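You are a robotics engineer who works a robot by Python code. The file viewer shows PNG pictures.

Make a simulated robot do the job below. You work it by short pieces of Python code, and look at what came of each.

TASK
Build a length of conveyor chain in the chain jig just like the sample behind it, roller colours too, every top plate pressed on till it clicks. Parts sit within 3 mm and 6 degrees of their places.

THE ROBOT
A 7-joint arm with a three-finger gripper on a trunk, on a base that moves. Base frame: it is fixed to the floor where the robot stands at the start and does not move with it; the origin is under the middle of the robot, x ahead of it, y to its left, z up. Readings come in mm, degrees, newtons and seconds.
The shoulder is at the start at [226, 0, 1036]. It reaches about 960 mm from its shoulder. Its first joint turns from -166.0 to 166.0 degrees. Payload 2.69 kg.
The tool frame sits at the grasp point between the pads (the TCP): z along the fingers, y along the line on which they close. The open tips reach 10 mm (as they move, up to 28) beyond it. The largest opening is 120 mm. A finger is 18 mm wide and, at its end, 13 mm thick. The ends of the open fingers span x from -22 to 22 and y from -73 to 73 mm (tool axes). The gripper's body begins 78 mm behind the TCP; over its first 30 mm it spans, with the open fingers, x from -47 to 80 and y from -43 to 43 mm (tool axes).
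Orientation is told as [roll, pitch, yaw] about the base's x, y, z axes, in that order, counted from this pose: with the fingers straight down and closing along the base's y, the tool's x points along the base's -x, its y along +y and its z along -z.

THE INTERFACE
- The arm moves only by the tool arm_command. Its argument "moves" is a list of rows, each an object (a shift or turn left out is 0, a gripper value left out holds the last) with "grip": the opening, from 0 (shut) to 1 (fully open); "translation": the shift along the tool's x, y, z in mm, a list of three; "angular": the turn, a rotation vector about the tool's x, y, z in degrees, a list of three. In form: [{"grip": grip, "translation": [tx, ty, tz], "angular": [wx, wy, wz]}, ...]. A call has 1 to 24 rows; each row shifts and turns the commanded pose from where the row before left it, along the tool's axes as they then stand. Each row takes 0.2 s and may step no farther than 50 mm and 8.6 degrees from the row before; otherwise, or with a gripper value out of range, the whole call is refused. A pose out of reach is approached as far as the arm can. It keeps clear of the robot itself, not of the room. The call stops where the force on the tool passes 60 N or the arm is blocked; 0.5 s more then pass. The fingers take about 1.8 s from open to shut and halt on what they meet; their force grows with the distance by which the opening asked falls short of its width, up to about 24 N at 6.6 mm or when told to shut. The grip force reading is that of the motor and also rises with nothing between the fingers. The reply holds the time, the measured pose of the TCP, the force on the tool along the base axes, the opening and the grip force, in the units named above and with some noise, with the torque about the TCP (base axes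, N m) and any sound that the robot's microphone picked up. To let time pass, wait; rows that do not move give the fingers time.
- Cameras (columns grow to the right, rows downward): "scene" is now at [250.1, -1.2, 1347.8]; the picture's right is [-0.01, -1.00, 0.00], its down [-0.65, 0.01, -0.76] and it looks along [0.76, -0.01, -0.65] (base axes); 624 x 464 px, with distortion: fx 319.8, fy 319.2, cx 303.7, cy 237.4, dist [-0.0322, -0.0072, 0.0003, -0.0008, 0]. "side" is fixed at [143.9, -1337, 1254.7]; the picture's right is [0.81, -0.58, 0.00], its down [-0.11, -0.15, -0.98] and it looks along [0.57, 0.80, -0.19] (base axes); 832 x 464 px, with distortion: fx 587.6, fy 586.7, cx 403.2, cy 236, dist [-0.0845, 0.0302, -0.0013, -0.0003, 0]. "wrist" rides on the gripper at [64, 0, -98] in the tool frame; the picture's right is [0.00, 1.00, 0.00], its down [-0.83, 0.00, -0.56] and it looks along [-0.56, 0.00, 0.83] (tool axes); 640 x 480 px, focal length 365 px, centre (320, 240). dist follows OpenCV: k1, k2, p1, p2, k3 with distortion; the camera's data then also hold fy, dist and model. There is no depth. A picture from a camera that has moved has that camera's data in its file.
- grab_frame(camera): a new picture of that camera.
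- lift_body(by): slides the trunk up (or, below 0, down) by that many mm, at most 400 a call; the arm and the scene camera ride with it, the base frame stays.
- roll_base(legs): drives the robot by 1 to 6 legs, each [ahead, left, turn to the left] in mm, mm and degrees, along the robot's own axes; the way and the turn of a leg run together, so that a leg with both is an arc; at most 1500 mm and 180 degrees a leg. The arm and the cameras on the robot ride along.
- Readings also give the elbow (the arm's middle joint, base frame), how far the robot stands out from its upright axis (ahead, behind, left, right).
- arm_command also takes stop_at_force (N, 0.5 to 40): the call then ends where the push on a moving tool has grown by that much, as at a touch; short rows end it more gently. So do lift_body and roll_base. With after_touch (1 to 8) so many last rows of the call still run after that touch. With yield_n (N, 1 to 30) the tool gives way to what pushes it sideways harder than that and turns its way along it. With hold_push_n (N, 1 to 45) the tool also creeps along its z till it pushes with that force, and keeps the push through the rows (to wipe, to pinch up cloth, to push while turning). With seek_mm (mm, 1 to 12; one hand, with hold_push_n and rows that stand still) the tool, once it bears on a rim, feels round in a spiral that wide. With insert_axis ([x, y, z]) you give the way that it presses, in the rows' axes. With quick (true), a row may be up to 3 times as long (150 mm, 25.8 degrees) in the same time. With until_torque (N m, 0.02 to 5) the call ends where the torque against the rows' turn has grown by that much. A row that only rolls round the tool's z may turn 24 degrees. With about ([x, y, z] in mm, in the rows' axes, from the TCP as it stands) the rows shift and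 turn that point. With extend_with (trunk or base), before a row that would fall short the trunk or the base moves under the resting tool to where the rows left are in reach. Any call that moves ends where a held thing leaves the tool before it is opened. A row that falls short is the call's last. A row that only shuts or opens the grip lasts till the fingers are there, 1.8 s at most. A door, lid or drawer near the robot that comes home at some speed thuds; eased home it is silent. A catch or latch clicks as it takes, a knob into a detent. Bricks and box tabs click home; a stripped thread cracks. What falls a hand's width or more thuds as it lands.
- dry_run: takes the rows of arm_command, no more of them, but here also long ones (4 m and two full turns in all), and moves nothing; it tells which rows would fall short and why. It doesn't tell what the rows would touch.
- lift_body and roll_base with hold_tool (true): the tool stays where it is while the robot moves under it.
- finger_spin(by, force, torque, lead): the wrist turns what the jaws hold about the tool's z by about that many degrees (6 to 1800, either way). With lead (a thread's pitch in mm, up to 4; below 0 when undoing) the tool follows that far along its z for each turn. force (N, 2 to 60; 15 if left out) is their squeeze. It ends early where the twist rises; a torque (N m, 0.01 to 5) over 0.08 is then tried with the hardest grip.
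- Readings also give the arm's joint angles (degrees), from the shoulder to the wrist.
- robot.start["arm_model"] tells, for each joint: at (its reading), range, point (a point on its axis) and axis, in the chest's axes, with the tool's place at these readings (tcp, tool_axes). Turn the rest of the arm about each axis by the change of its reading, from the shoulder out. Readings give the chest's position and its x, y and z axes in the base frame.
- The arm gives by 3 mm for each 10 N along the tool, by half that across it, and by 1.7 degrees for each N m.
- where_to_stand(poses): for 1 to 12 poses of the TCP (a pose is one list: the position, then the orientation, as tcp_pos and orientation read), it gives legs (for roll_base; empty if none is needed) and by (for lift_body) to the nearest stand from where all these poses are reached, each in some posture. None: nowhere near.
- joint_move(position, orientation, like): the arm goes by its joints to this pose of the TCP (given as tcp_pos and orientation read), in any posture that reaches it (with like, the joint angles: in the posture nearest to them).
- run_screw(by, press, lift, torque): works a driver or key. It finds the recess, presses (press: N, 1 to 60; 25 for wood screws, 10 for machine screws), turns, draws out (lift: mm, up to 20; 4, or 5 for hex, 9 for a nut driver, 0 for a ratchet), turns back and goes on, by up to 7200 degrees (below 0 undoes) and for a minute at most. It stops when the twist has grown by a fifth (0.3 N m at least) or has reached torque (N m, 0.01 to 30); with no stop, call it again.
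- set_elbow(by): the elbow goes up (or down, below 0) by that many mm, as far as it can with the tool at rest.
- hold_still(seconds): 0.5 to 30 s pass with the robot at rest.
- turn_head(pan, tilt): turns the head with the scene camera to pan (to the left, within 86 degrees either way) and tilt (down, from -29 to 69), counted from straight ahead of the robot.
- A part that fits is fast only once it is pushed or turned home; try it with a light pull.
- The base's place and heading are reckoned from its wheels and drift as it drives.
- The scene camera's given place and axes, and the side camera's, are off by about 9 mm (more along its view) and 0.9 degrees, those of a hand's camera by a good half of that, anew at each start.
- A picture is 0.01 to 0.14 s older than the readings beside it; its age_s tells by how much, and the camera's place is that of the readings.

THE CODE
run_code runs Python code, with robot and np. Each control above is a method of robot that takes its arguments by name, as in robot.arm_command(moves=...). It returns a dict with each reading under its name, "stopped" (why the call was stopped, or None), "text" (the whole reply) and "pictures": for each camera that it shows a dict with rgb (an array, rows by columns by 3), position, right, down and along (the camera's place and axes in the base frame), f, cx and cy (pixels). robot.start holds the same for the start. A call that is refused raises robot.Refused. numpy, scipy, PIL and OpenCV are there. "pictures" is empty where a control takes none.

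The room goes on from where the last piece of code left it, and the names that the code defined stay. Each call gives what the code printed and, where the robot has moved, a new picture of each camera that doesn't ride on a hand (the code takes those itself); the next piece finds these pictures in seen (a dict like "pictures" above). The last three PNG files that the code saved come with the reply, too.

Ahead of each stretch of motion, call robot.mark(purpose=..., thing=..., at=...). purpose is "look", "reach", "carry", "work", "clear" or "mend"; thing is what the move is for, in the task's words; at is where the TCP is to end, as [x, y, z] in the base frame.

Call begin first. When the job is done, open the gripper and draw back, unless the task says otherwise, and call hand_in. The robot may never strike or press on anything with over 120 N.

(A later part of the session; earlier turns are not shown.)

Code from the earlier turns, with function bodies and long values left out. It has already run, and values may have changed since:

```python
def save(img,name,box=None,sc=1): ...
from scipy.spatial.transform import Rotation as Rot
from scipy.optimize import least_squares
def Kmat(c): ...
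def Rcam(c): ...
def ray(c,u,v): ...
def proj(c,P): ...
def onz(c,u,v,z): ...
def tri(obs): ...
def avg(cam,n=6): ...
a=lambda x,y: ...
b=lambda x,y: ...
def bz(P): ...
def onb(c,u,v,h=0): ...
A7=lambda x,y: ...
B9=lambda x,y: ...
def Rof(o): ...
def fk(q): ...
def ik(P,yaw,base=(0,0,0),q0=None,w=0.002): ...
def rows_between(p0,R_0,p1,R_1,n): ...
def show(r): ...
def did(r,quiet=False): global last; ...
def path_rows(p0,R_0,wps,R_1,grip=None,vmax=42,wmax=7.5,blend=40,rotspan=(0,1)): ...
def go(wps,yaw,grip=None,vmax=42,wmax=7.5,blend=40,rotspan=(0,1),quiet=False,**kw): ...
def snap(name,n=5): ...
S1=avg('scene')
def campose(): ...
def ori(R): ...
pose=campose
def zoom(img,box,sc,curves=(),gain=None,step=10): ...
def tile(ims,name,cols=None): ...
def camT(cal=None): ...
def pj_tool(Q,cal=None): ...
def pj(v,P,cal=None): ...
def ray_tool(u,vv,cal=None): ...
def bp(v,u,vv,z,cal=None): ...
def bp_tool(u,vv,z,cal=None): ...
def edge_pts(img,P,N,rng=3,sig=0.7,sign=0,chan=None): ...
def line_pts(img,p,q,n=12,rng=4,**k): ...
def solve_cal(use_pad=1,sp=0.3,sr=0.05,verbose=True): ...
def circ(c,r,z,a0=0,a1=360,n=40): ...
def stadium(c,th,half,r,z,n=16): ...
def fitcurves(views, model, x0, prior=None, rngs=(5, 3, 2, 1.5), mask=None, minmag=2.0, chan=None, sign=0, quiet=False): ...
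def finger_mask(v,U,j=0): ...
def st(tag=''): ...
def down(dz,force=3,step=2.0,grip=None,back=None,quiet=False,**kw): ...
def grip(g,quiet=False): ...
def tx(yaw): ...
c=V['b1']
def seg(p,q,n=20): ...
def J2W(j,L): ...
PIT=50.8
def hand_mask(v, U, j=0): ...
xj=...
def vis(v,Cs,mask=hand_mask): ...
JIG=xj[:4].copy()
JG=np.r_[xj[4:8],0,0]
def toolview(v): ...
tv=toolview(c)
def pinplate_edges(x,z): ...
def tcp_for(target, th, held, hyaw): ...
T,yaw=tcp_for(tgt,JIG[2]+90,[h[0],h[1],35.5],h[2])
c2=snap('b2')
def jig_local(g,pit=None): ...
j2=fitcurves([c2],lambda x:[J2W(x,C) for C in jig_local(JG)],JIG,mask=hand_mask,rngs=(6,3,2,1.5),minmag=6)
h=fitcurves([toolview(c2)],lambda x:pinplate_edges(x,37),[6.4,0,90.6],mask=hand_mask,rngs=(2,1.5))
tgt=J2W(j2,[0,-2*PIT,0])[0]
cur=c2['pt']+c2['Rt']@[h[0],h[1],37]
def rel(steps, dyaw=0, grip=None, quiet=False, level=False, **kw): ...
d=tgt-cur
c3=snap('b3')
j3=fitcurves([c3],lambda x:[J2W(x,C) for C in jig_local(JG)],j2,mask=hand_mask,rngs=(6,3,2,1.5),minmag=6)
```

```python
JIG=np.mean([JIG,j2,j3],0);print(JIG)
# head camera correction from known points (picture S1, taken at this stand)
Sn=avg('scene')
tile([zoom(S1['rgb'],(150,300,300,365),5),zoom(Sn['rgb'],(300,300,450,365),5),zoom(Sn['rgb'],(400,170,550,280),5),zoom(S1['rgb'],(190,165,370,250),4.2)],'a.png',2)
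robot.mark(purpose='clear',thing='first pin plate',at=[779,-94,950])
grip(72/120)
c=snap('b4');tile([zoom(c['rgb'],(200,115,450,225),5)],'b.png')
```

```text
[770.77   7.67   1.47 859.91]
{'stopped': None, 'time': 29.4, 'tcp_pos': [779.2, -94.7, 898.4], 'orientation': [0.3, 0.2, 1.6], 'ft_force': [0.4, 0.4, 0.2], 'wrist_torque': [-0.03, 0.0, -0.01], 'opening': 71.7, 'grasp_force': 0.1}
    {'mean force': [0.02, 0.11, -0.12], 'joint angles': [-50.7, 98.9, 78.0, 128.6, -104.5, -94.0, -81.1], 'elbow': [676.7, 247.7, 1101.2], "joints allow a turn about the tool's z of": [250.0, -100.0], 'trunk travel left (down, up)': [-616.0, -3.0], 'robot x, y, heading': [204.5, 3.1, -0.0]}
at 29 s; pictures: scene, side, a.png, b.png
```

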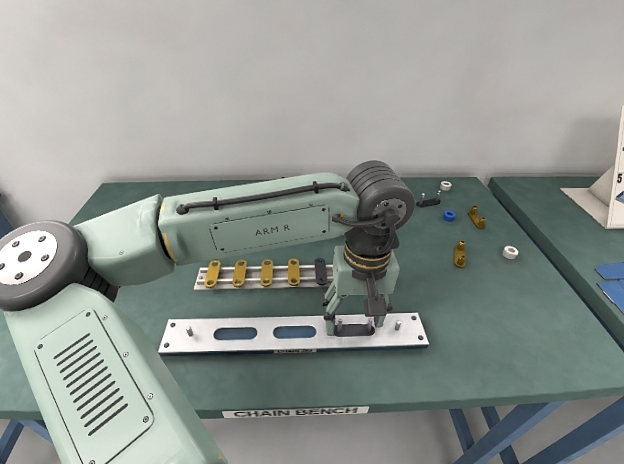

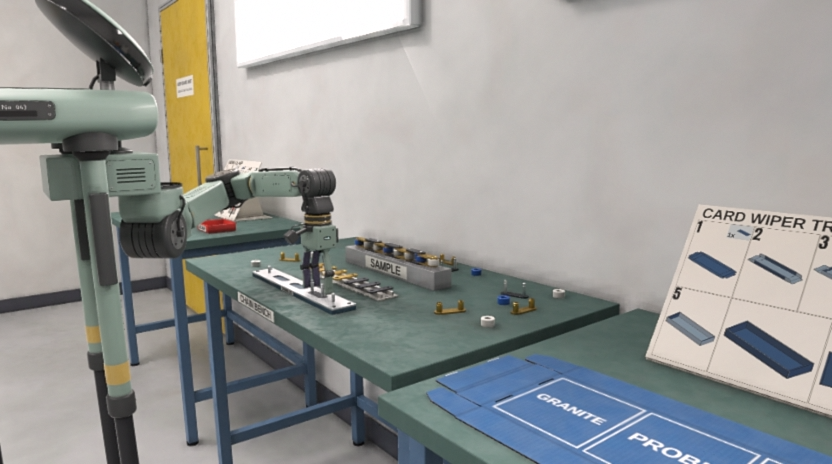

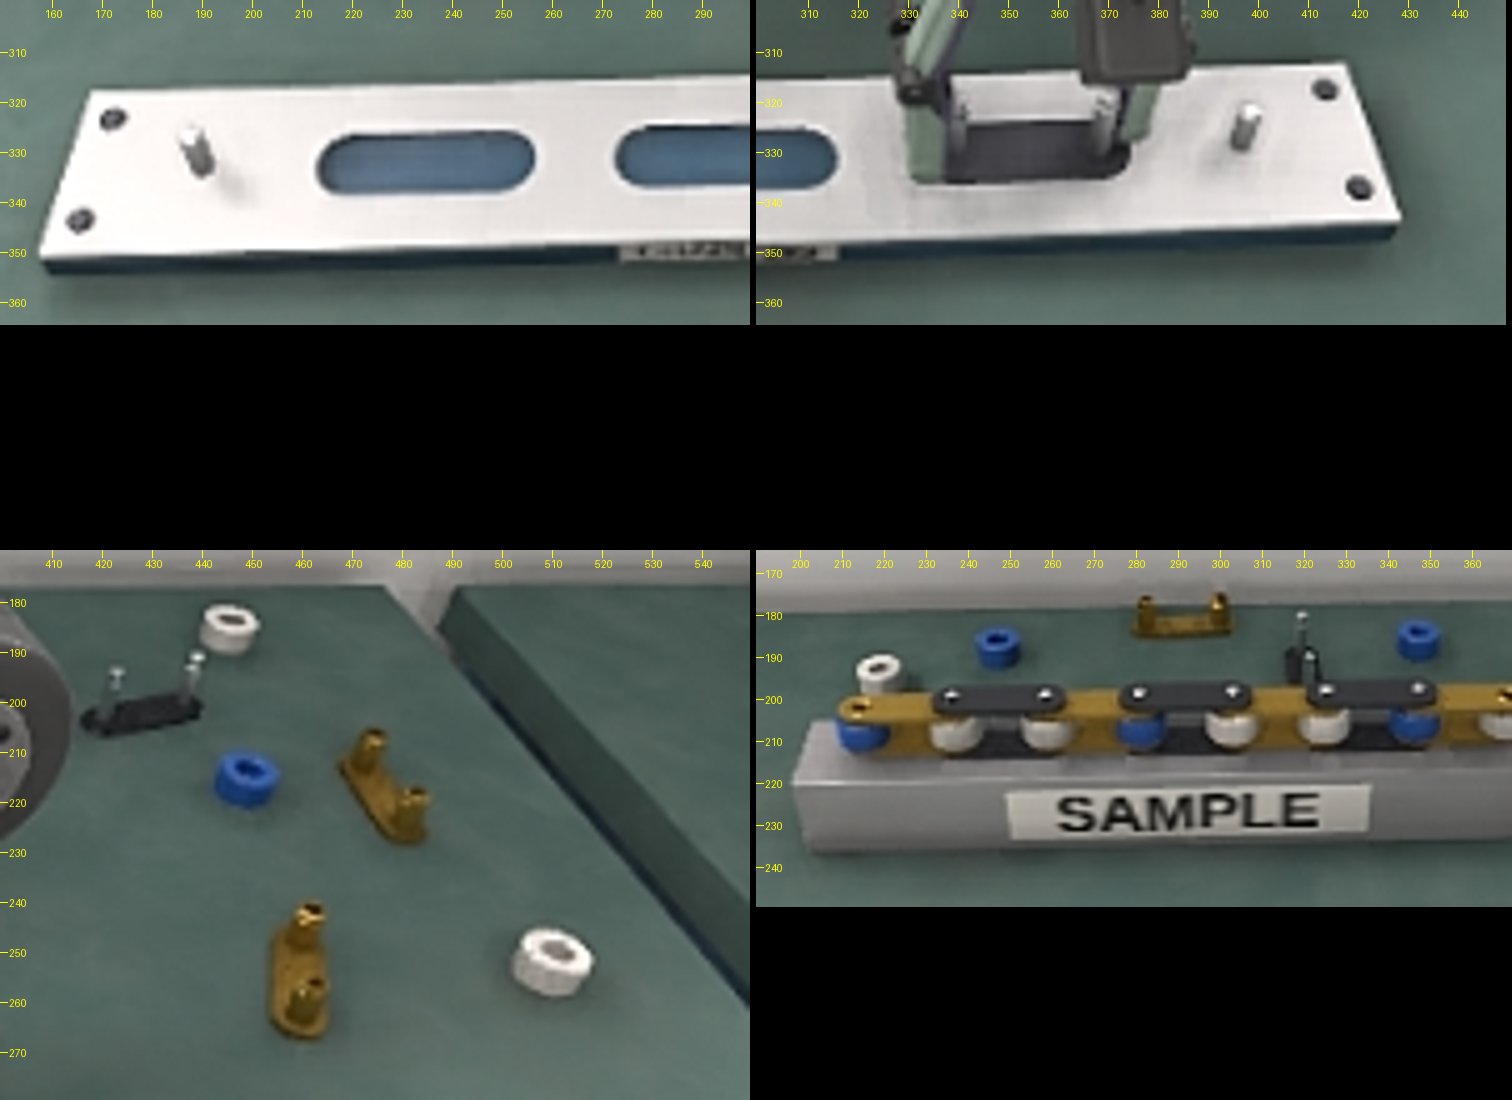

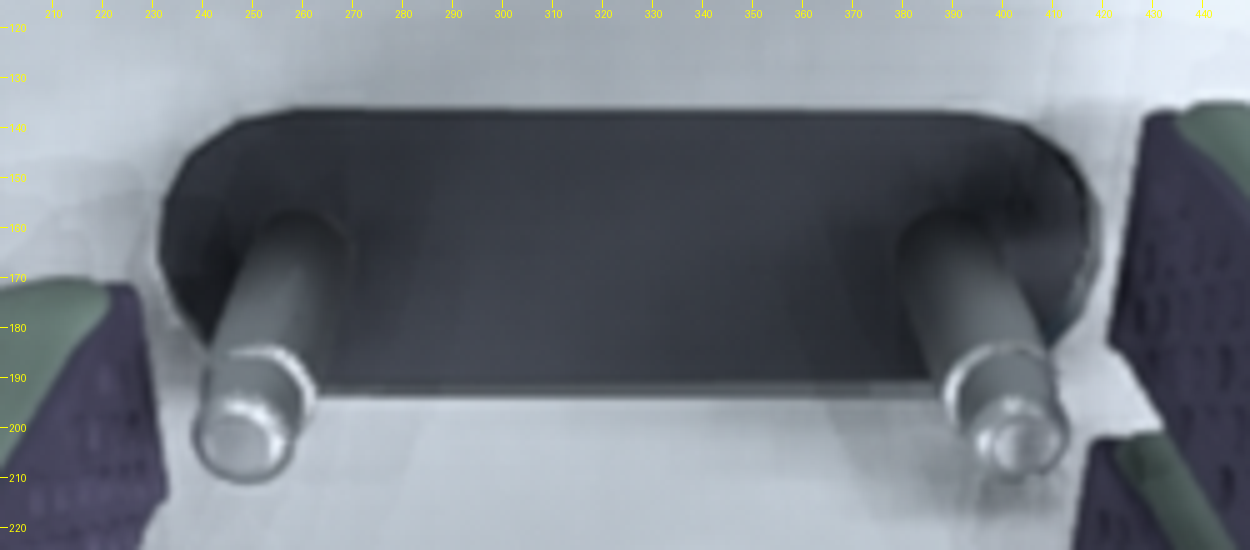

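```python
BZ=848.0
def fixcam(c,k):
    d=dict(c);R=Rcam(c);U,_,Vt=np.linalg.svd(R);R=U@Vt
    d['position']=np.array(c['position'])+R.T@k[:3];R2=Rot.from_rotvec(np.radians(k[3:6])).as_matrix()@R
    d['right'],d['down'],d['along']=R2;return d
Lh,Wh=225,32.1
ob=[(S1,J2W(JIG,[Wh,Lh,0])[0],(167.6,317.6)),(S1,J2W(JIG,[-Wh,Lh,0])[0],(157.3,351.3)),(Sn,J2W(JIG,[Wh,-Lh,0])[0],(417.4,312)),(Sn,J2W(JIG,[-Wh,-Lh,0])[0],(428.4,343.6)),
(Sn,[969,-476,862.5],(510.5,249.5)),(S1,[731,-470,882.5],(581.5,339)),(S1,[746.3,-422,882.5],(549.5,332))]
def f(k): return np.concatenate([(proj(fixcam(c,k),P)[0]-uv)/0.7 for c,P,uv in ob]+[k[:3]/7,k[3:]/0.6])
r=least_squares(f,np.zeros(6));KS=r.x;print(KS,r.fun)
s1=fixcam(S1,KS);sn=fixcam(Sn,KS)
PT={}
for k,(cam,uv,hh) in {'pinR a':(sn,(423,194.7),34),'pinR b':(sn,(439,191),34),'wRB':(sn,(446,183.5),14.5),'blR':(sn,(449.3,213),14.5),'bushR1 a':(sn,(474.5,206.3),22),'bushR1 b':(sn,(482.7,218),22),
 'bushR2 a':(sn,(462,241.7),22),'bushR2 b':(sn,(462.5,256.3),22),'wR':(sn,(510.5,249.5),14.5),'wB':(s1,(218.5,192.3),14.5),'blB1':(s1,(246.7,185.8),14.5),'blB2':(s1,(347,184),14.5),
 'bushB a':(s1,(282.3,176.3),22),'bushB b':(s1,(300,175.3),22),'pinB a':(s1,(319.3,180),34),'pinB b':(s1,(321.3,190),34),'wL':(s1,(141.5,244.5),14.5),'wFL':(s1,(104,321),14.5),'bushL a':(s1,(110.5,277),22),'bushL b':(s1,(136.5,266.5),22),
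 'sample FL bot':(s1,(202,236.5),0),'back edge':(s1,(250,178.3),0)}.items():
    PT[k]=onz(cam,*uv,BZ+hh);print(k,PT[k])
def mid(n):
    a_,b_=PT[n+' a'],PT[n+' b'];return (a_+b_)/2,np.degrees(np.arctan2(*(a_-b_)[1::-1])),np.linalg.norm(a_-b_)
for n in('pinR','pinB','bushR1','bushR2','bushB','bushL'): print(n,mid(n))
rr=ray(s1,198.3,219.8);o=s1['position'];print('sample top front',o+rr*(PT['sample FL bot'][0]-o[0])/rr[0])
rr=ray(s1,236,199);print('sample pin top',o+rr*(PT['sample FL bot'][0]+30-o[0])/rr[0])
```

```text
[-2.57 -3.69 11.27  0.34 -0.13  0.52] [ 0.36  0.55 -0.11 -0.39 -0.75  0.17 -0.3   0.07  0.5   1.1  -0.03 -0.59  0.36 -0.68 -0.37 -0.53  1.61  0.57 -0.22  0.86]
pinR a [1161.71 -327.09  882.  ]
pinR b [1179.78 -376.13  882.  ]
wRB [1249.64 -426.13  862.5 ]
blR [1107.72 -384.16  862.5 ]
bushR1 a [1126.8  -455.76  870.  ]
bushR1 b [1077.35 -455.67  870.  ]
bushR2 a [ 990.   -368.52  870.  ]
bushR2 b [ 943.22 -351.28  870.  ]
wR [ 971.52 -476.47  862.5 ]
wB [1198.13  217.08  862.5 ]
blB1 [1230.68  144.54  862.5 ]
blB2 [1240.04 -137.18  862.5 ]
bushB a [1269.35   46.39  870.  ]
bushB b [1274.97   -4.45  870.  ]
pinB a [1229.12  -57.4   882.  ]
pinB b [1178.63  -60.11  882.  ]
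wL [988.83 349.76 862.5 ]
wFL [788.64 343.96 862.5 ]
bushL a [885.67 371.5  870.  ]
bushL b [914.19 330.25 870.  ]
sample FL bot [1032.    227.25  848.  ]
back edge [1295.43  144.13  848.  ]
pinR (array([1170.74, -351.61,  882.  ]), np.float64(110.2303285462988), np.float64(52.266907165633455))
pinB (array([1203.87,  -58.76,  882.  ]), np.float64(3.069466076586661), np.float64(50.562752622570095))
bushR1 (array([1102.07, -455.72,  870.  ]), np.float64(-0.10085931383459101), np.float64(49.44845738716778))
bushR2 (array([ 966.61, -359.9 ,  870.  ]), np.float64(-20.224665750658673), np.float64(49.85102343332218))
bushB (array([1272.16,   20.97,  870.  ]), np.float64(96.31045854186557), np.float64(51.146663589896555))
bushL (array([899.93, 350.88, 870.  ]), np.float64(124.66409410908938), np.float64(50.14912457639274))
sample top front [1032.    225.58  897.96]
sample pin top [1062.    140.51  933.56]
at 29 s; pictures: none, as the robot has not moved
```

```python
robot.mark(purpose='reach',thing='second pin plate (back right)',at=[1177,-349,886])
p,R=pose()
go([[p[0],p[1],958],[976,-350,945]],20.2,blend=25)
did(robot.roll_base(legs=[[200,0,0]]));st()
c=snap('c1');save(c['rgb'],'a.png',sc=2)
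```

```text
{'stopped': None, 'time': 32.0, 'tcp_pos': [974.5, -350.9, 945.8], 'orientation': [-0.1, 0.0, 20.2], 'ft_force': [-0.3, -0.2, -0.1], 'wrist_torque': [0.02, -0.06, 0.01], 'opening': 71.7, 'grasp_force': 0.1}
    {'joint angles': [2.8, 104.3, 89.8, 57.7, -102.0, -97.6, -81.8], 'elbow': [772.5, -56.8, 1126.0], "joints allow a turn about the tool's z of": [250.0, -90.0], 'trunk travel left (down, up)': [-616.0, -3.0], 'robot x, y, heading': [204.5, 3.1, -0.0]}
{'stopped': None, 'time': 33.9, 'tcp_pos': [1177.0, -352.1, 945.7], 'orientation': [-0.3, -0.3, 20.1], 'ft_force': [-0.8, 0.4, 0.0], 'wrist_torque': [0.02, 0.01, 0.02], 'opening': 71.7, 'grasp_force': 0.0}
    {'joint angles': [2.6, 104.3, 89.8, 58.1, -101.9, -97.4, -81.9], 'elbow': [978.9, -55.8, 1126.5], 'trunk travel left (down, up)': [-614.0, -1.0], 'robot x, y, heading': [405.5, 1.6, -0.2]}
 pose [1177.9  -350.64  946.04] [-0.16 -0.22 20.47]
at 34 s; pictures: scene, side, a.png
```

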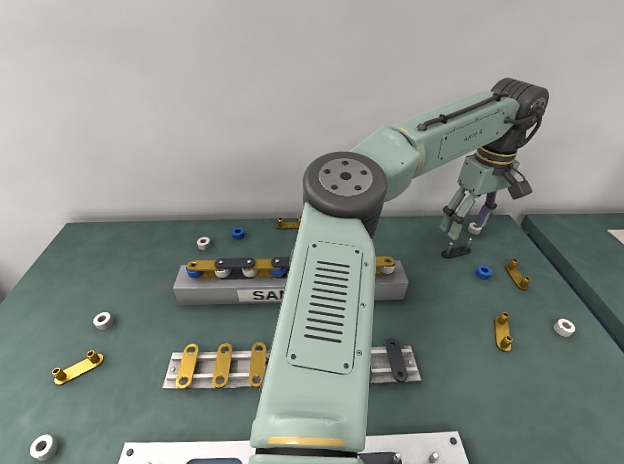

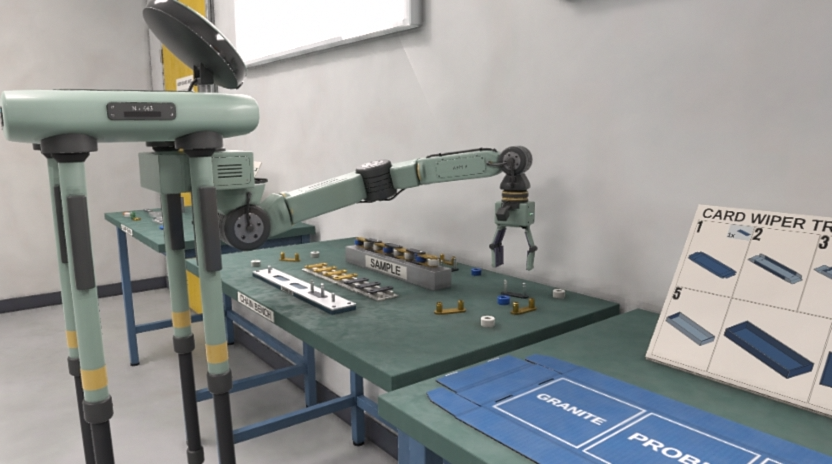

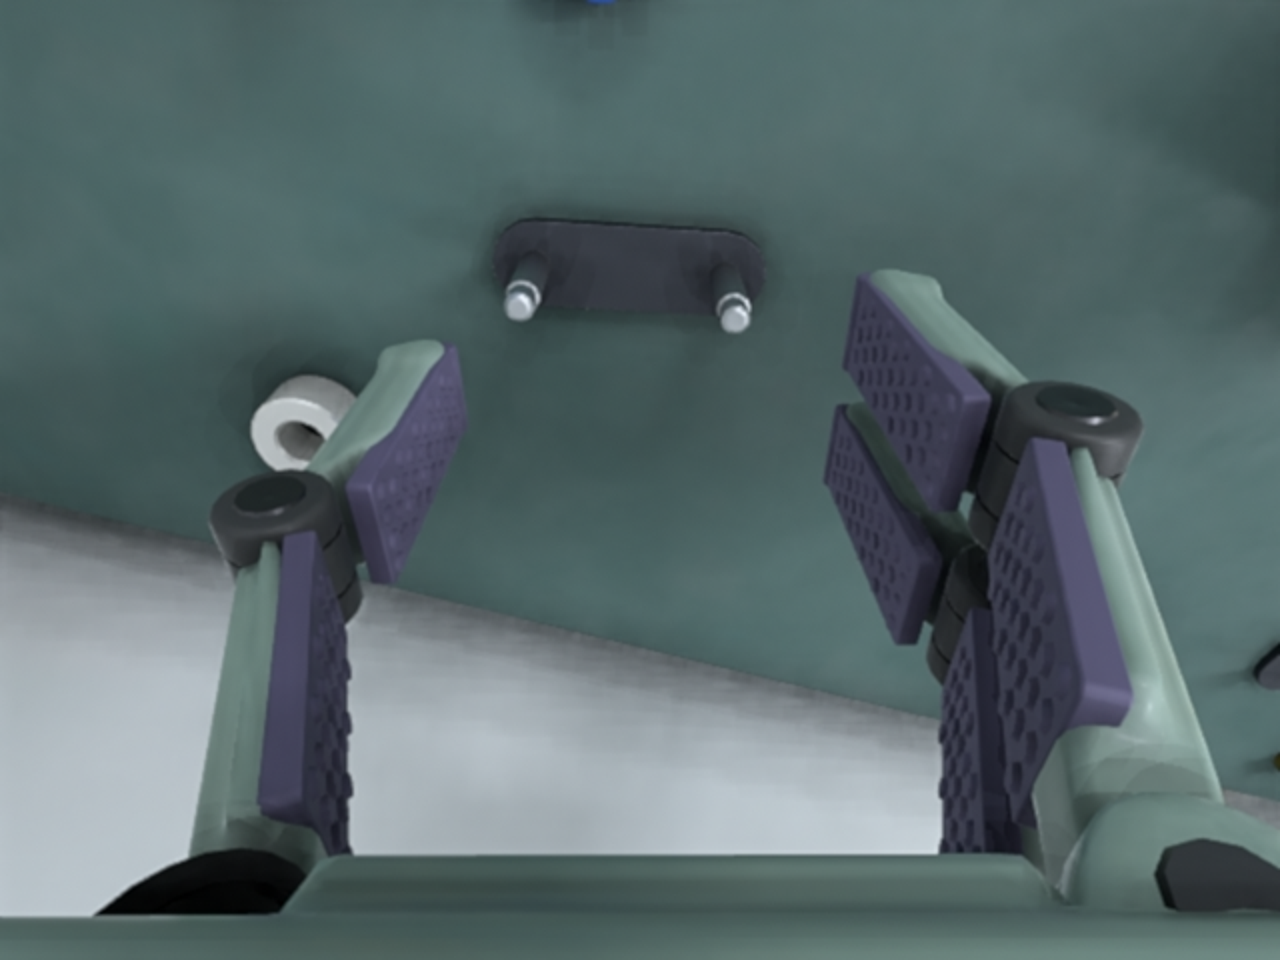

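```python
def from_tops(v,uva,uvb,z):
    p1=bp(v,*uva,z);p2=bp(v,*uvb,z);return (p1+p2)/2,np.degrees(np.arctan2(*(p1-p2)[1::-1])),np.linalg.norm(p1-p2)
def wrap(a_): return (a_+180)%360-180
m,th,L=from_tops(c,(367,159),(259.5,152.7),881);print(m,th,L)
x=fitcurves([c],lambda x:[stadium(x[:2],x[2],25.4,11.1,850)],[m[0],m[1],th],mask=hand_mask,rngs=(3,2,1.5))
print('wRB',bp(c,150,220,862.5),'back edge',bp(c,250,303,848),bp(c,450,353,848))
yaw=x[2]-90;T=np.r_[(x[:2]+m[:2])/2,0]-6.5*tx(yaw)
go([[T[0],T[1],918],[T[0],T[1],886.5]],yaw,vmax=22,blend=12);st()
c=snap('c2')
def check_pin(c,x):
    x=fitcurves([c],lambda x:[stadium(x[:2],x[2],25.4,11.1,x[3])],np.r_[x[:3],849.5],mask=hand_mask)
    print('in tool',c['Rt'].T@(np.r_[x[:2],x[3]]-c['pt']),wrap(x[2]-90-ori(c['Rt'])[2]))
    tile([zoom(c['rgb'],(170,100,480,280),4,vis(c,[stadium(x[:2],x[2],25.4,11.1,x[3])]))],'a.png');return x
x=check_pin(c,x)
```

```text
[1179.36 -355.35  881.  ] 106.95214898599245 50.3335073594949
fit [1179.14 -355.54  105.67] n 55 med 0.54
wRB [1256.18 -428.98  862.5 ] back edge [1314.91 -356.79  848.  ] [1312.31 -188.19  848.  ]
{'stopped': None, 'time': 35.8, 'tcp_pos': [1184.0, -355.0, 888.6], 'orientation': [-0.1, 0.0, 15.5], 'ft_force': [-0.2, 0.0, -0.5], 'wrist_torque': [-0.03, 0.02, -0.02], 'opening': 71.7, 'grasp_force': 0.1}
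    {'joint angles': [2.5, 99.1, 90.7, 58.9, -98.2, -94.0, -77.4], 'elbow': [985.7, -54.8, 1091.2], "joints allow a turn about the tool's z of": [250.0, -90.0], 'trunk travel left (down, up)': [-614.0, -1.0], 'robot x, y, heading': [406.0, 1.6, -0.2]}
 pose [1184.57 -353.49  889.96] [-0.15 -0.05 15.72]
fit [1177.31 -357.49  107.02  855.74] n 51 med 0.16
in tool [ 8.1  -1.8  34.22] 1.3043438224029558
at 36 s; pictures: scene, side, a.png
```

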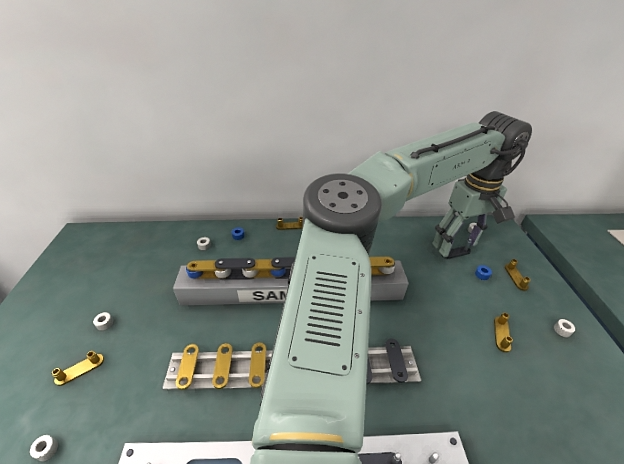

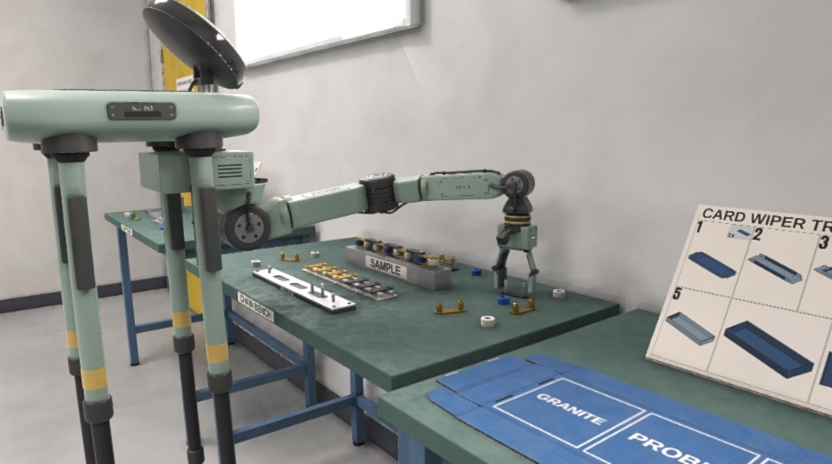

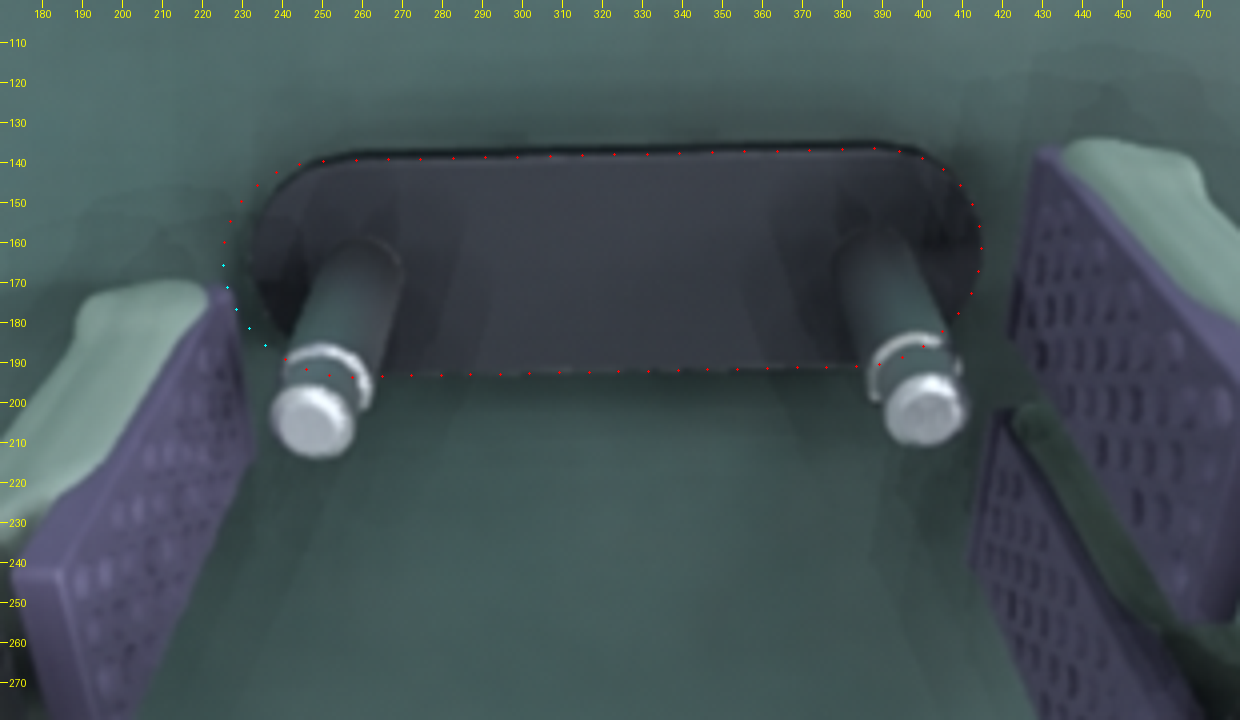

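```python
print(bp_tool(248.5,206,9),bp_tool(400.3,202.5,9))
x=fitcurves([c],lambda x:[stadium(x[:2],x[2],25.0,11.55,x[3])],[1178.8,-356,107,851],mask=hand_mask);print('in tool',c['Rt'].T@(np.r_[x[:2],x[3]]-c['pt']))
r=grip(53/120)
assert 56<r['opening']<61
robot.mark(purpose='carry',thing='second pin plate to the left pocket of the jig',at=[775,109,898])
p,R=pose()
go([[p[0],p[1],955],[1090,-330,960]],10,blend=30)
did(robot.roll_base(legs=[[-200,0,0]]));st()
T=J2W(JIG,[0,2*PIT,0])[0]-6*tx(0)
go([[T[0]+10,T[1]-60,958],[T[0],T[1],922]],JIG[2]-1.3,blend=40);st()
c=snap('c3');save(c['rgb'],'a.png',sc=2)
```

```text
[  4.71 -25.65   9.  ] [ 5.96 24.89  9.  ]
fit [1178.96 -355.66  106.94  850.69] n 51 med 0.15
in tool [ 6.02 -0.47 39.27]
{'stopped': None, 'time': 37.1, 'tcp_pos': [1183.9, -355.0, 888.7], 'orientation': [-0.1, 0.0, 15.4], 'ft_force': [0.0, -0.3, -0.3], 'wrist_torque': [0.0, 0.0, 0.01], 'opening': 58.3, 'grasp_force': 14.6}
    {'mean force': [-0.01, 0.05, 0.0], 'joint angles': [2.5, 99.1, 90.7, 58.9, -98.2, -94.0, -77.4], 'elbow': [985.7, -54.8, 1091.2], "joints allow a turn about the tool's z of": [250.0, -90.0], 'trunk travel left (down, up)': [-614.0, -1.0], 'robot x, y, heading': [406.0, 1.6, -0.2]}
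{'stopped': None, 'time': 38.7, 'tcp_pos': [1089.9, -328.9, 960.1], 'orientation': [0.1, 0.0, 9.9], 'ft_force': [-0.4, -0.1, -0.8], 'wrist_torque': [0.05, 0.04, 0.02], 'opening': 58.3, 'grasp_force': 14.5}
    {'joint angles': [-8.1, 106.6, 84.7, 83.0, -105.9, -97.0, -86.8], 'elbow': [974.0, 12.7, 1140.0], "joints allow a turn about the tool's z of": [260.0, -90.0], 'trunk travel left (down, up)': [-614.0, -1.0], 'robot x, y, heading': [406.0, 1.6, -0.2]}
{'stopped': None, 'time': 40.5, 'tcp_pos': [887.2, -331.8, 960.0], 'orientation': [-0.1, 0.1, 9.6], 'ft_force': [-0.6, -0.5, 0.0], 'wrist_torque': [0.0, 0.02, 0.0], 'opening': 58.3, 'grasp_force': 14.9}
    {'joint angles': [-8.1, 106.5, 84.7, 83.1, -105.9, -97.0, -86.9], 'elbow': [772.7, 8.1, 1140.2], 'trunk travel left (down, up)': [-613.0, 0.0], 'robot x, y, heading': [207.8, 0.6, -0.3]}
 pose [ 886.72 -329.7   959.69] [0.02 0.01 9.95]
{'stopped': None, 'time': 44.3, 'tcp_pos': [778.0, 107.8, 923.1], 'orientation': [0.1, 0.1, -0.1], 'ft_force': [0.5, 0.0, -1.2], 'wrist_torque': [-0.02, -0.02, 0.01], 'opening': 58.3, 'grasp_force': 14.5}
    {'joint angles': [-82.6, 98.5, 73.8, 126.7, -106.6, -97.7, -46.7], 'elbow': [505.5, 347.2, 1097.6], "joints allow a turn about the tool's z of": [220.0, -100.0], 'trunk travel left (down, up)': [-613.0, 0.0], 'robot x, y, heading': [200.9, -1.4, -0.6]}
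 pose [776.8 110.2 921.5] [-0.01  0.    0.28]
at 44 s; pictures: scene, side, a.png
```

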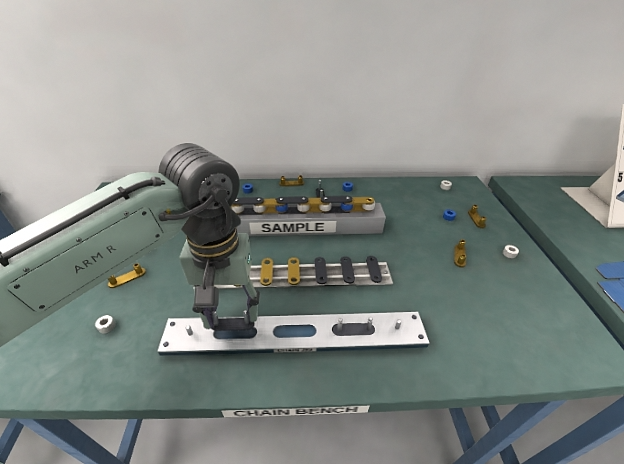

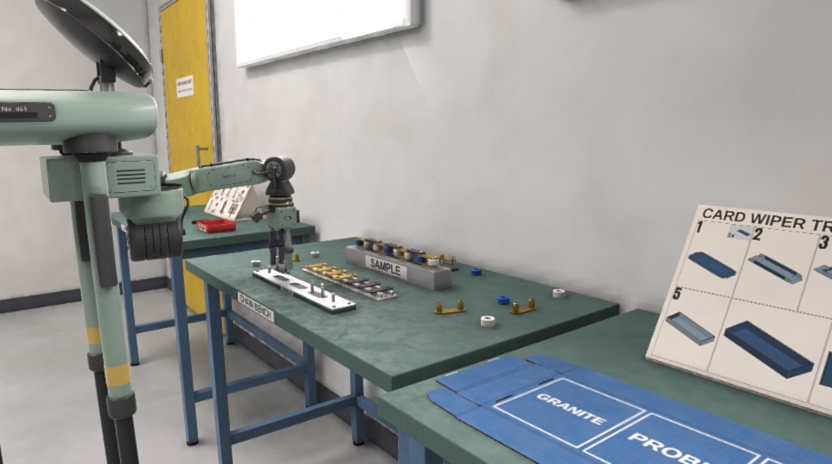

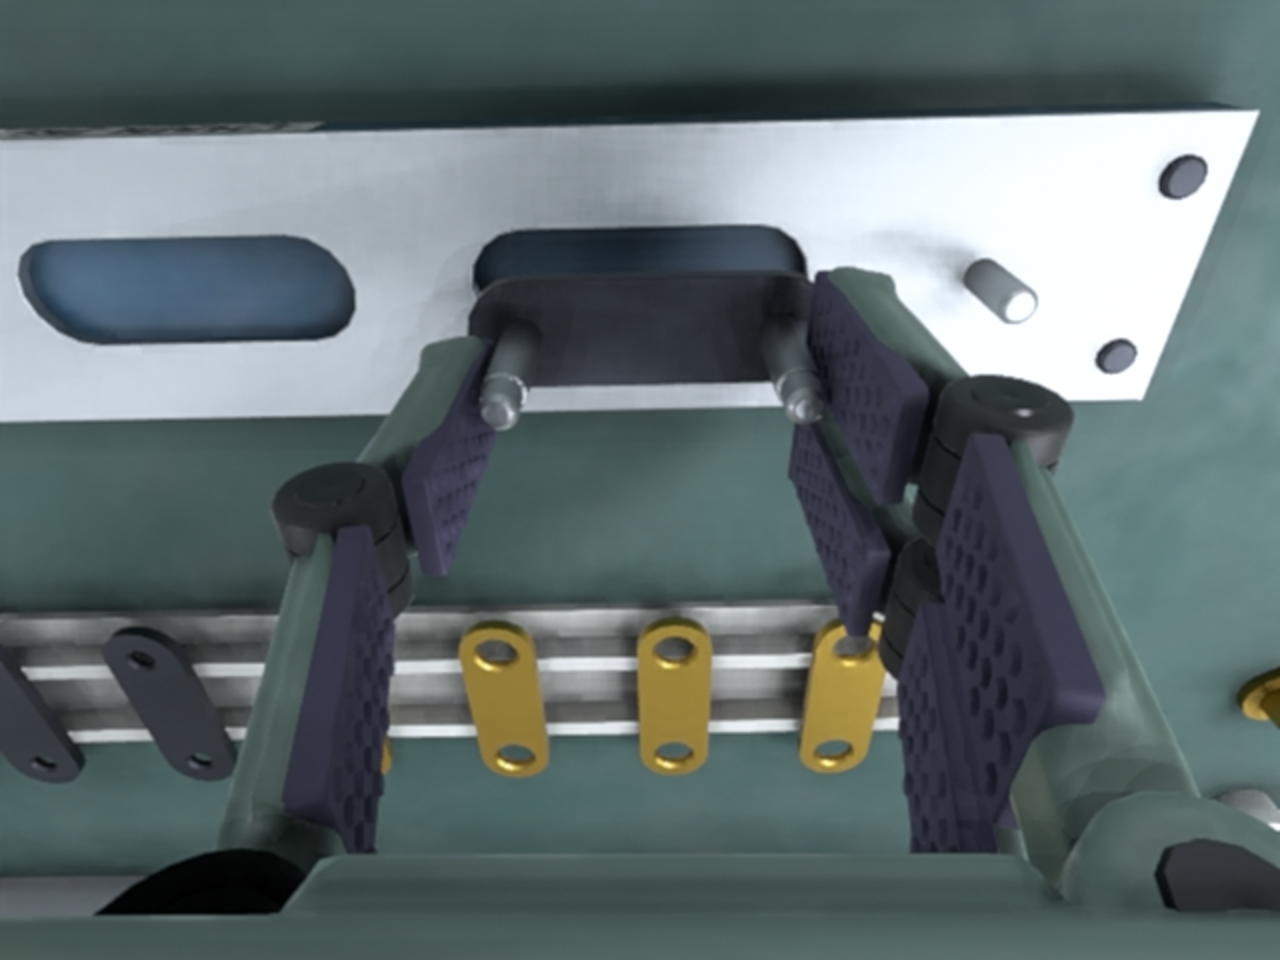

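```python
def fitjig(v,j0,quiet=False,rngs=(12,6,3,2,1.5),extra=None):
    mk=hand_mask if extra is None else (lambda v,U,j=0:hand_mask(v,U,j)&extra(v,U,j))
    return fitcurves([v],lambda x:[J2W(x,C) for C in jig_local(JG)],j0,mask=mk,rngs=rngs,minmag=6,quiet=quiet)
def held_pin(v,h0,z):
    return fitcurves([toolview(v)],lambda x:[stadium(x[:2],x[2],25.0,11.55,z,24)],h0,mask=hand_mask,rngs=(3,2,1.5),prior=[2,0.5,2])
HZ=39.5
c['held']=[np.r_[stadium([6,0],90,25.4,12,HZ),stadium([6,0],90,25.4,4,8)]]
j=fitjig(c,JIG);h=held_pin(c,[6,-0.1,88.7],HZ)
T,yaw=tcp_for(J2W(j,[0,2*PIT,7.5])[0],j[2]+90,[h[0],h[1],HZ],h[2]);print(T,yaw)
go([T],yaw,vmax=10);st()
c2=snap('c4');c2['held']=c['held'];j2=fitjig(c2,j)
tgt=J2W(j2,[0,2*PIT,0])[0];cur=c2['pt']+c2['Rt']@[h[0],h[1],HZ];print('tgt',tgt,'cur',cur,'dyaw',j2[2]+90+h[2]-180-ori(c2['Rt'])[2])
tile([zoom(c2['rgb'],(220,115,430,225),6,vis(c2,[J2W(j2,C) for C in jig_local(JG)])+[(pj_tool(stadium(h[:2],h[2],25,11.55,HZ)),'lime')])],'b.png')
```

```text
fit [770.68   6.58   1.48 859.58] n 170 med 0.1
fit [ 6.14  0.11 88.49] n 63 med 0.22
[774.21 108.03 906.58] -0.033787436700094986
{'stopped': None, 'time': 45.1, 'tcp_pos': [774.2, 106.6, 906.0], 'orientation': [0.1, 0.1, 0.0], 'ft_force': [-0.6, -0.3, -0.7], 'wrist_torque': [0.01, -0.01, 0.01], 'opening': 58.3, 'grasp_force': 14.7}
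    {'joint angles': [-82.9, 97.4, 75.4, 128.2, -104.9, -96.8, -47.5], 'elbow': [508.8, 347.4, 1090.8], "joints allow a turn about the tool's z of": [220.0, -120.0], 'trunk travel left (down, up)': [-613.0, 0.0], 'robot x, y, heading': [200.9, -1.4, -0.6]}
 pose [774.1  107.43 906.8 ] [ 0.03 -0.    0.25]
fit [771.1    6.34   1.42 859.75] n 148 med 0.1
tgt [768.59 107.91 859.75] cur [767.96 107.53 867.3 ] dyaw -0.34562916955761586
at 45 s; pictures: scene, side, b.png
```

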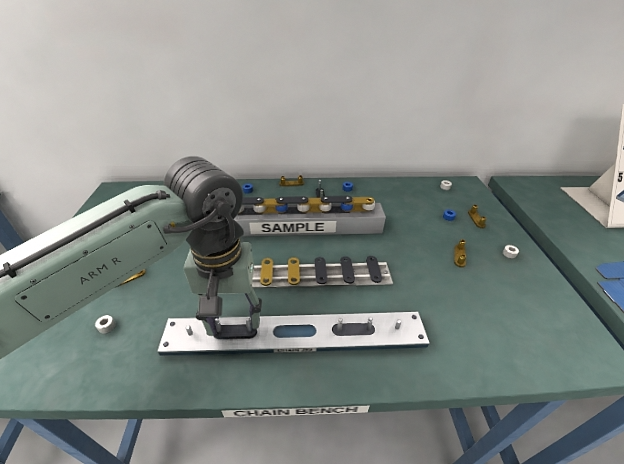

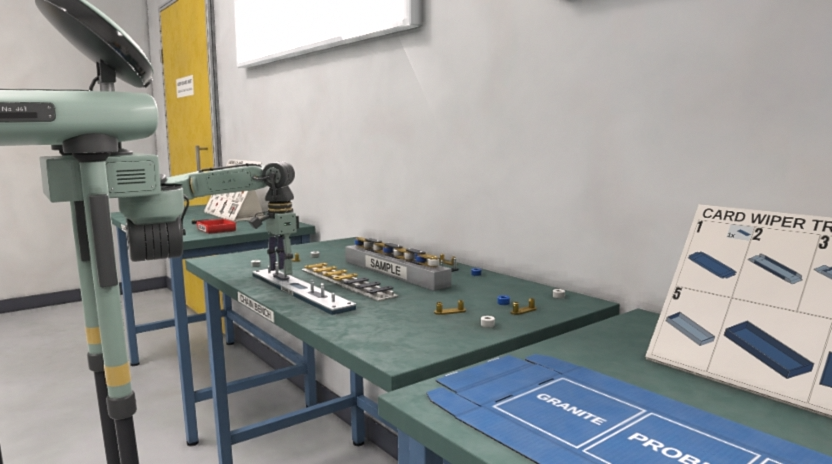

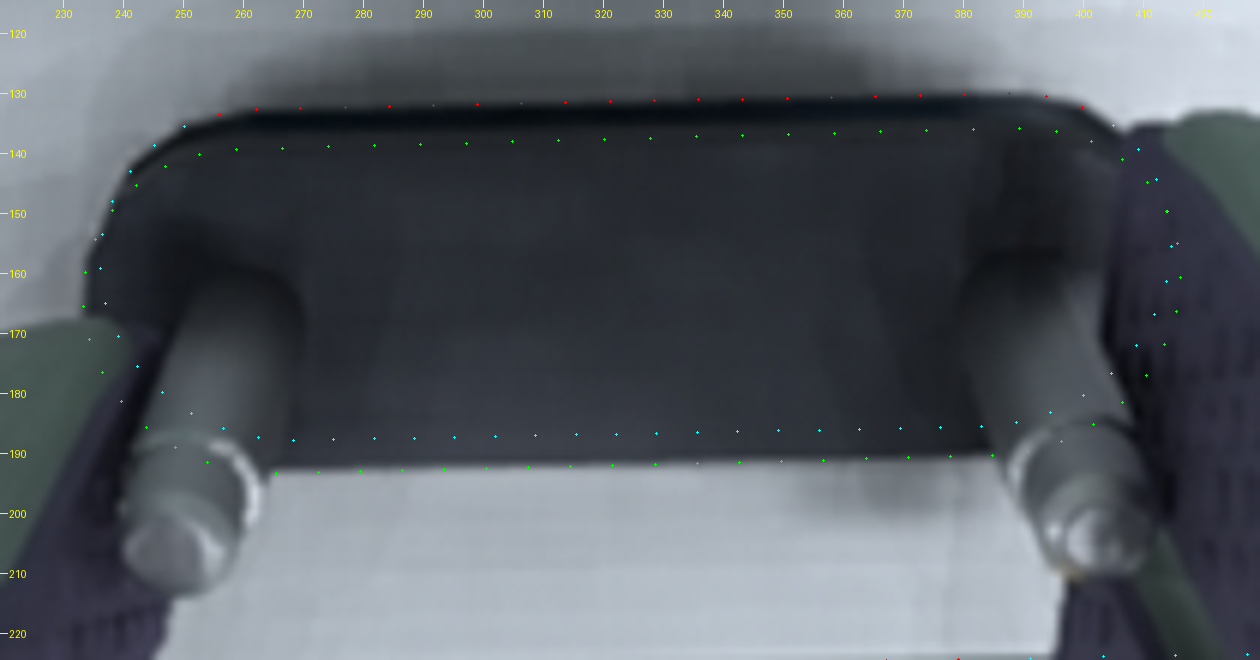

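```python
d=tgt-cur
r=rel([[d[0],d[1],-2]]+[[0,0,-1.5]]*7,dyaw=-0.3,stop_at_force=4);st()
c3=snap('c5');c3['held']=c['held'];j3=fitjig(c3,j2)
print('tgt',J2W(j3,[0,2*PIT,0])[0],'cur',c3['pt']+c3['Rt']@[h[0],h[1],HZ])
tile([zoom(c3['rgb'],(220,115,430,225),6,vis(c3,[J2W(j3,C) for C in jig_local(JG)]))],'b.png')
```

```text
{'stopped': "stopped in row 8: the force on the tool changed by as much as was asked; the commanded pose now lies on the row's line, as far along as the tool got", 'time': 47.2, 'tcp_pos': [774.3, 106.7, 898.8], 'orientation': [0.0, 0.0, -0.5], 'ft_force': [-0.4, -0.2, -0.1], 'wrist_torque': [0.0, -0.01, -0.02], 'opening': 58.3, 'grasp_force': 14.7}
    {'joint angles': [-82.9, 96.5, 76.3, 128.5, -103.7, -96.5, -47.0], 'elbow': [509.9, 348.4, 1088.4], "joints allow a turn about the tool's z of": [220.0, -130.0], 'trunk travel left (down, up)': [-613.0, 0.0], 'robot x, y, heading': [200.9, -1.4, -0.6], 'stopped in row 8': "the force on the tool changed by as much as was asked; the commanded pose now lies on the row's line, as far along as the tool got"}
 pose [774.38 108.19 898.73] [ 0.01  0.07 -0.3 ]
fit [770.86   6.88   1.33 859.49] n 117 med 0.07
tgt [768.51 108.45 859.49] cur [768.2  108.34 859.23]
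at 47 s; pictures: scene, side, b.png
```

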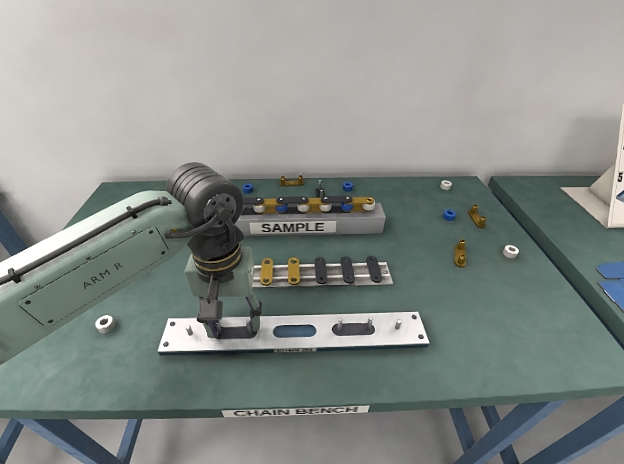

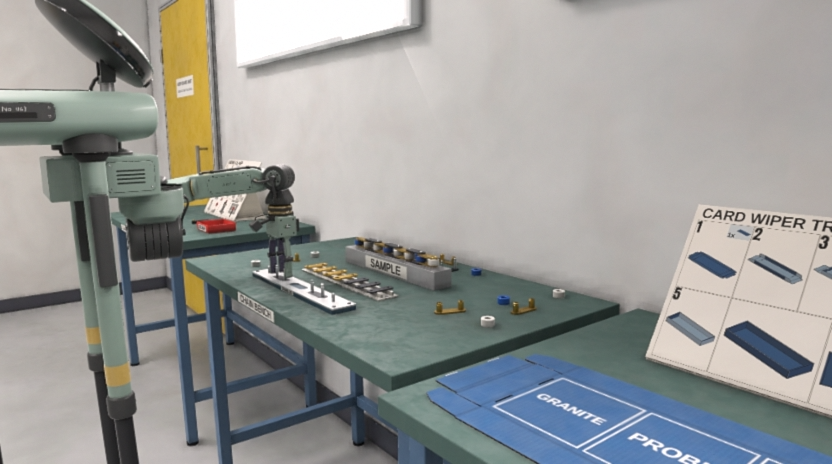

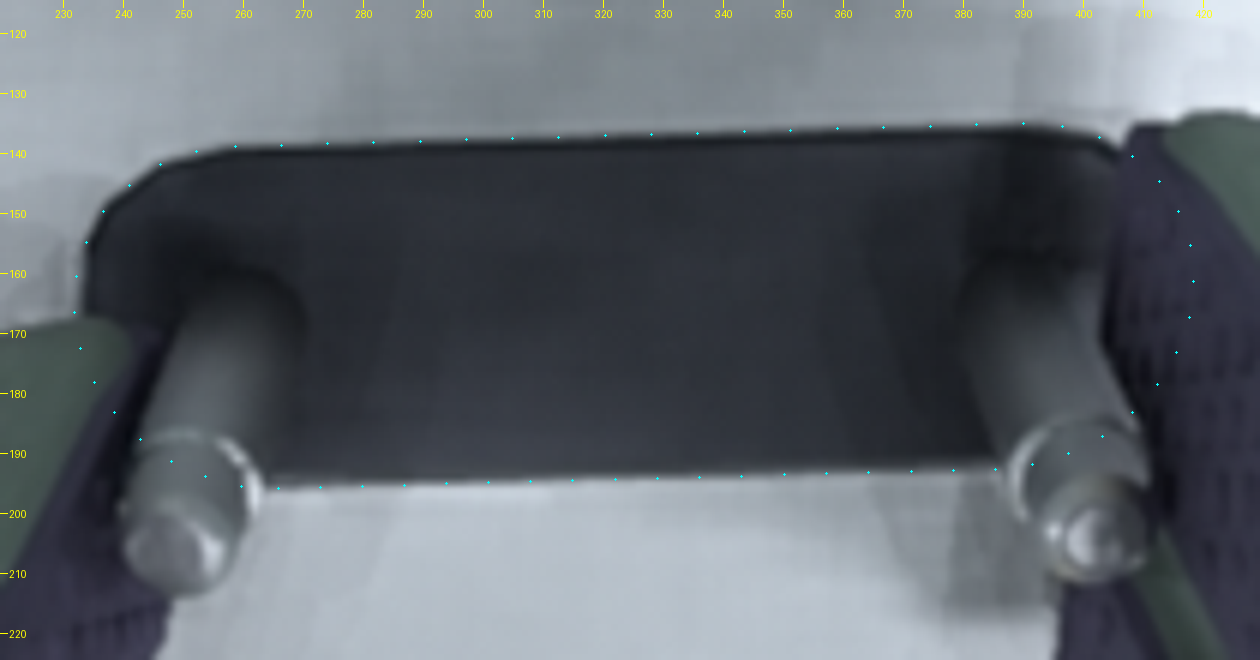

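```python
robot.mark(purpose='clear',thing='second pin plate',at=[774,108,950])
grip(72/120,True)
robot.mark(purpose='reach',thing='third pin plate (behind the sample)',at=[1210,-66,887])
p,R=pose()
go([[p[0],p[1],965],[1008,-66,982]],-87,blend=25,rotspan=(0.14,1))
did(robot.roll_base(legs=[[200,0,0]]));st()
c=snap('d1');save(c['rgb'],'a.png',sc=2)
```

```text
{'stopped': None, 'time': 52.3, 'tcp_pos': [1007.3, -68.1, 983.5], 'orientation': [0.0, 0.1, -87.2], 'ft_force': [0.2, 0.6, 0.2], 'wrist_torque': [0.0, 0.0, 0.01], 'opening': 71.7, 'grasp_force': 0.1}
    {'joint angles': [-32.8, 102.5, 77.9, 76.0, -99.4, -104.7, 41.2], 'elbow': [743.7, 155.8, 1117.1], "joints allow a turn about the tool's z of": [130.0, -220.0], 'trunk travel left (down, up)': [-613.0, 0.0], 'robot x, y, heading': [200.9, -1.4, -0.6]}
{'stopped': None, 'time': 54.1, 'tcp_pos': [1209.7, -69.9, 981.6], 'orientation': [0.1, 0.1, -87.2], 'ft_force': [-0.8, -0.5, 0.2], 'wrist_torque': [0.01, 0.0, 0.02], 'opening': 71.7, 'grasp_force': 0.0}
    {'joint angles': [-32.8, 102.5, 77.9, 76.0, -99.4, -104.6, 41.1], 'elbow': [943.3, 154.4, 1123.1], 'trunk travel left (down, up)': [-613.0, 0.0], 'robot x, y, heading': [405.4, -4.2, -0.5]}
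 pose [1210.28  -69.42  983.08] [  0.13   0.11 -86.98]
at 54 s; pictures: scene, side, a.png
```

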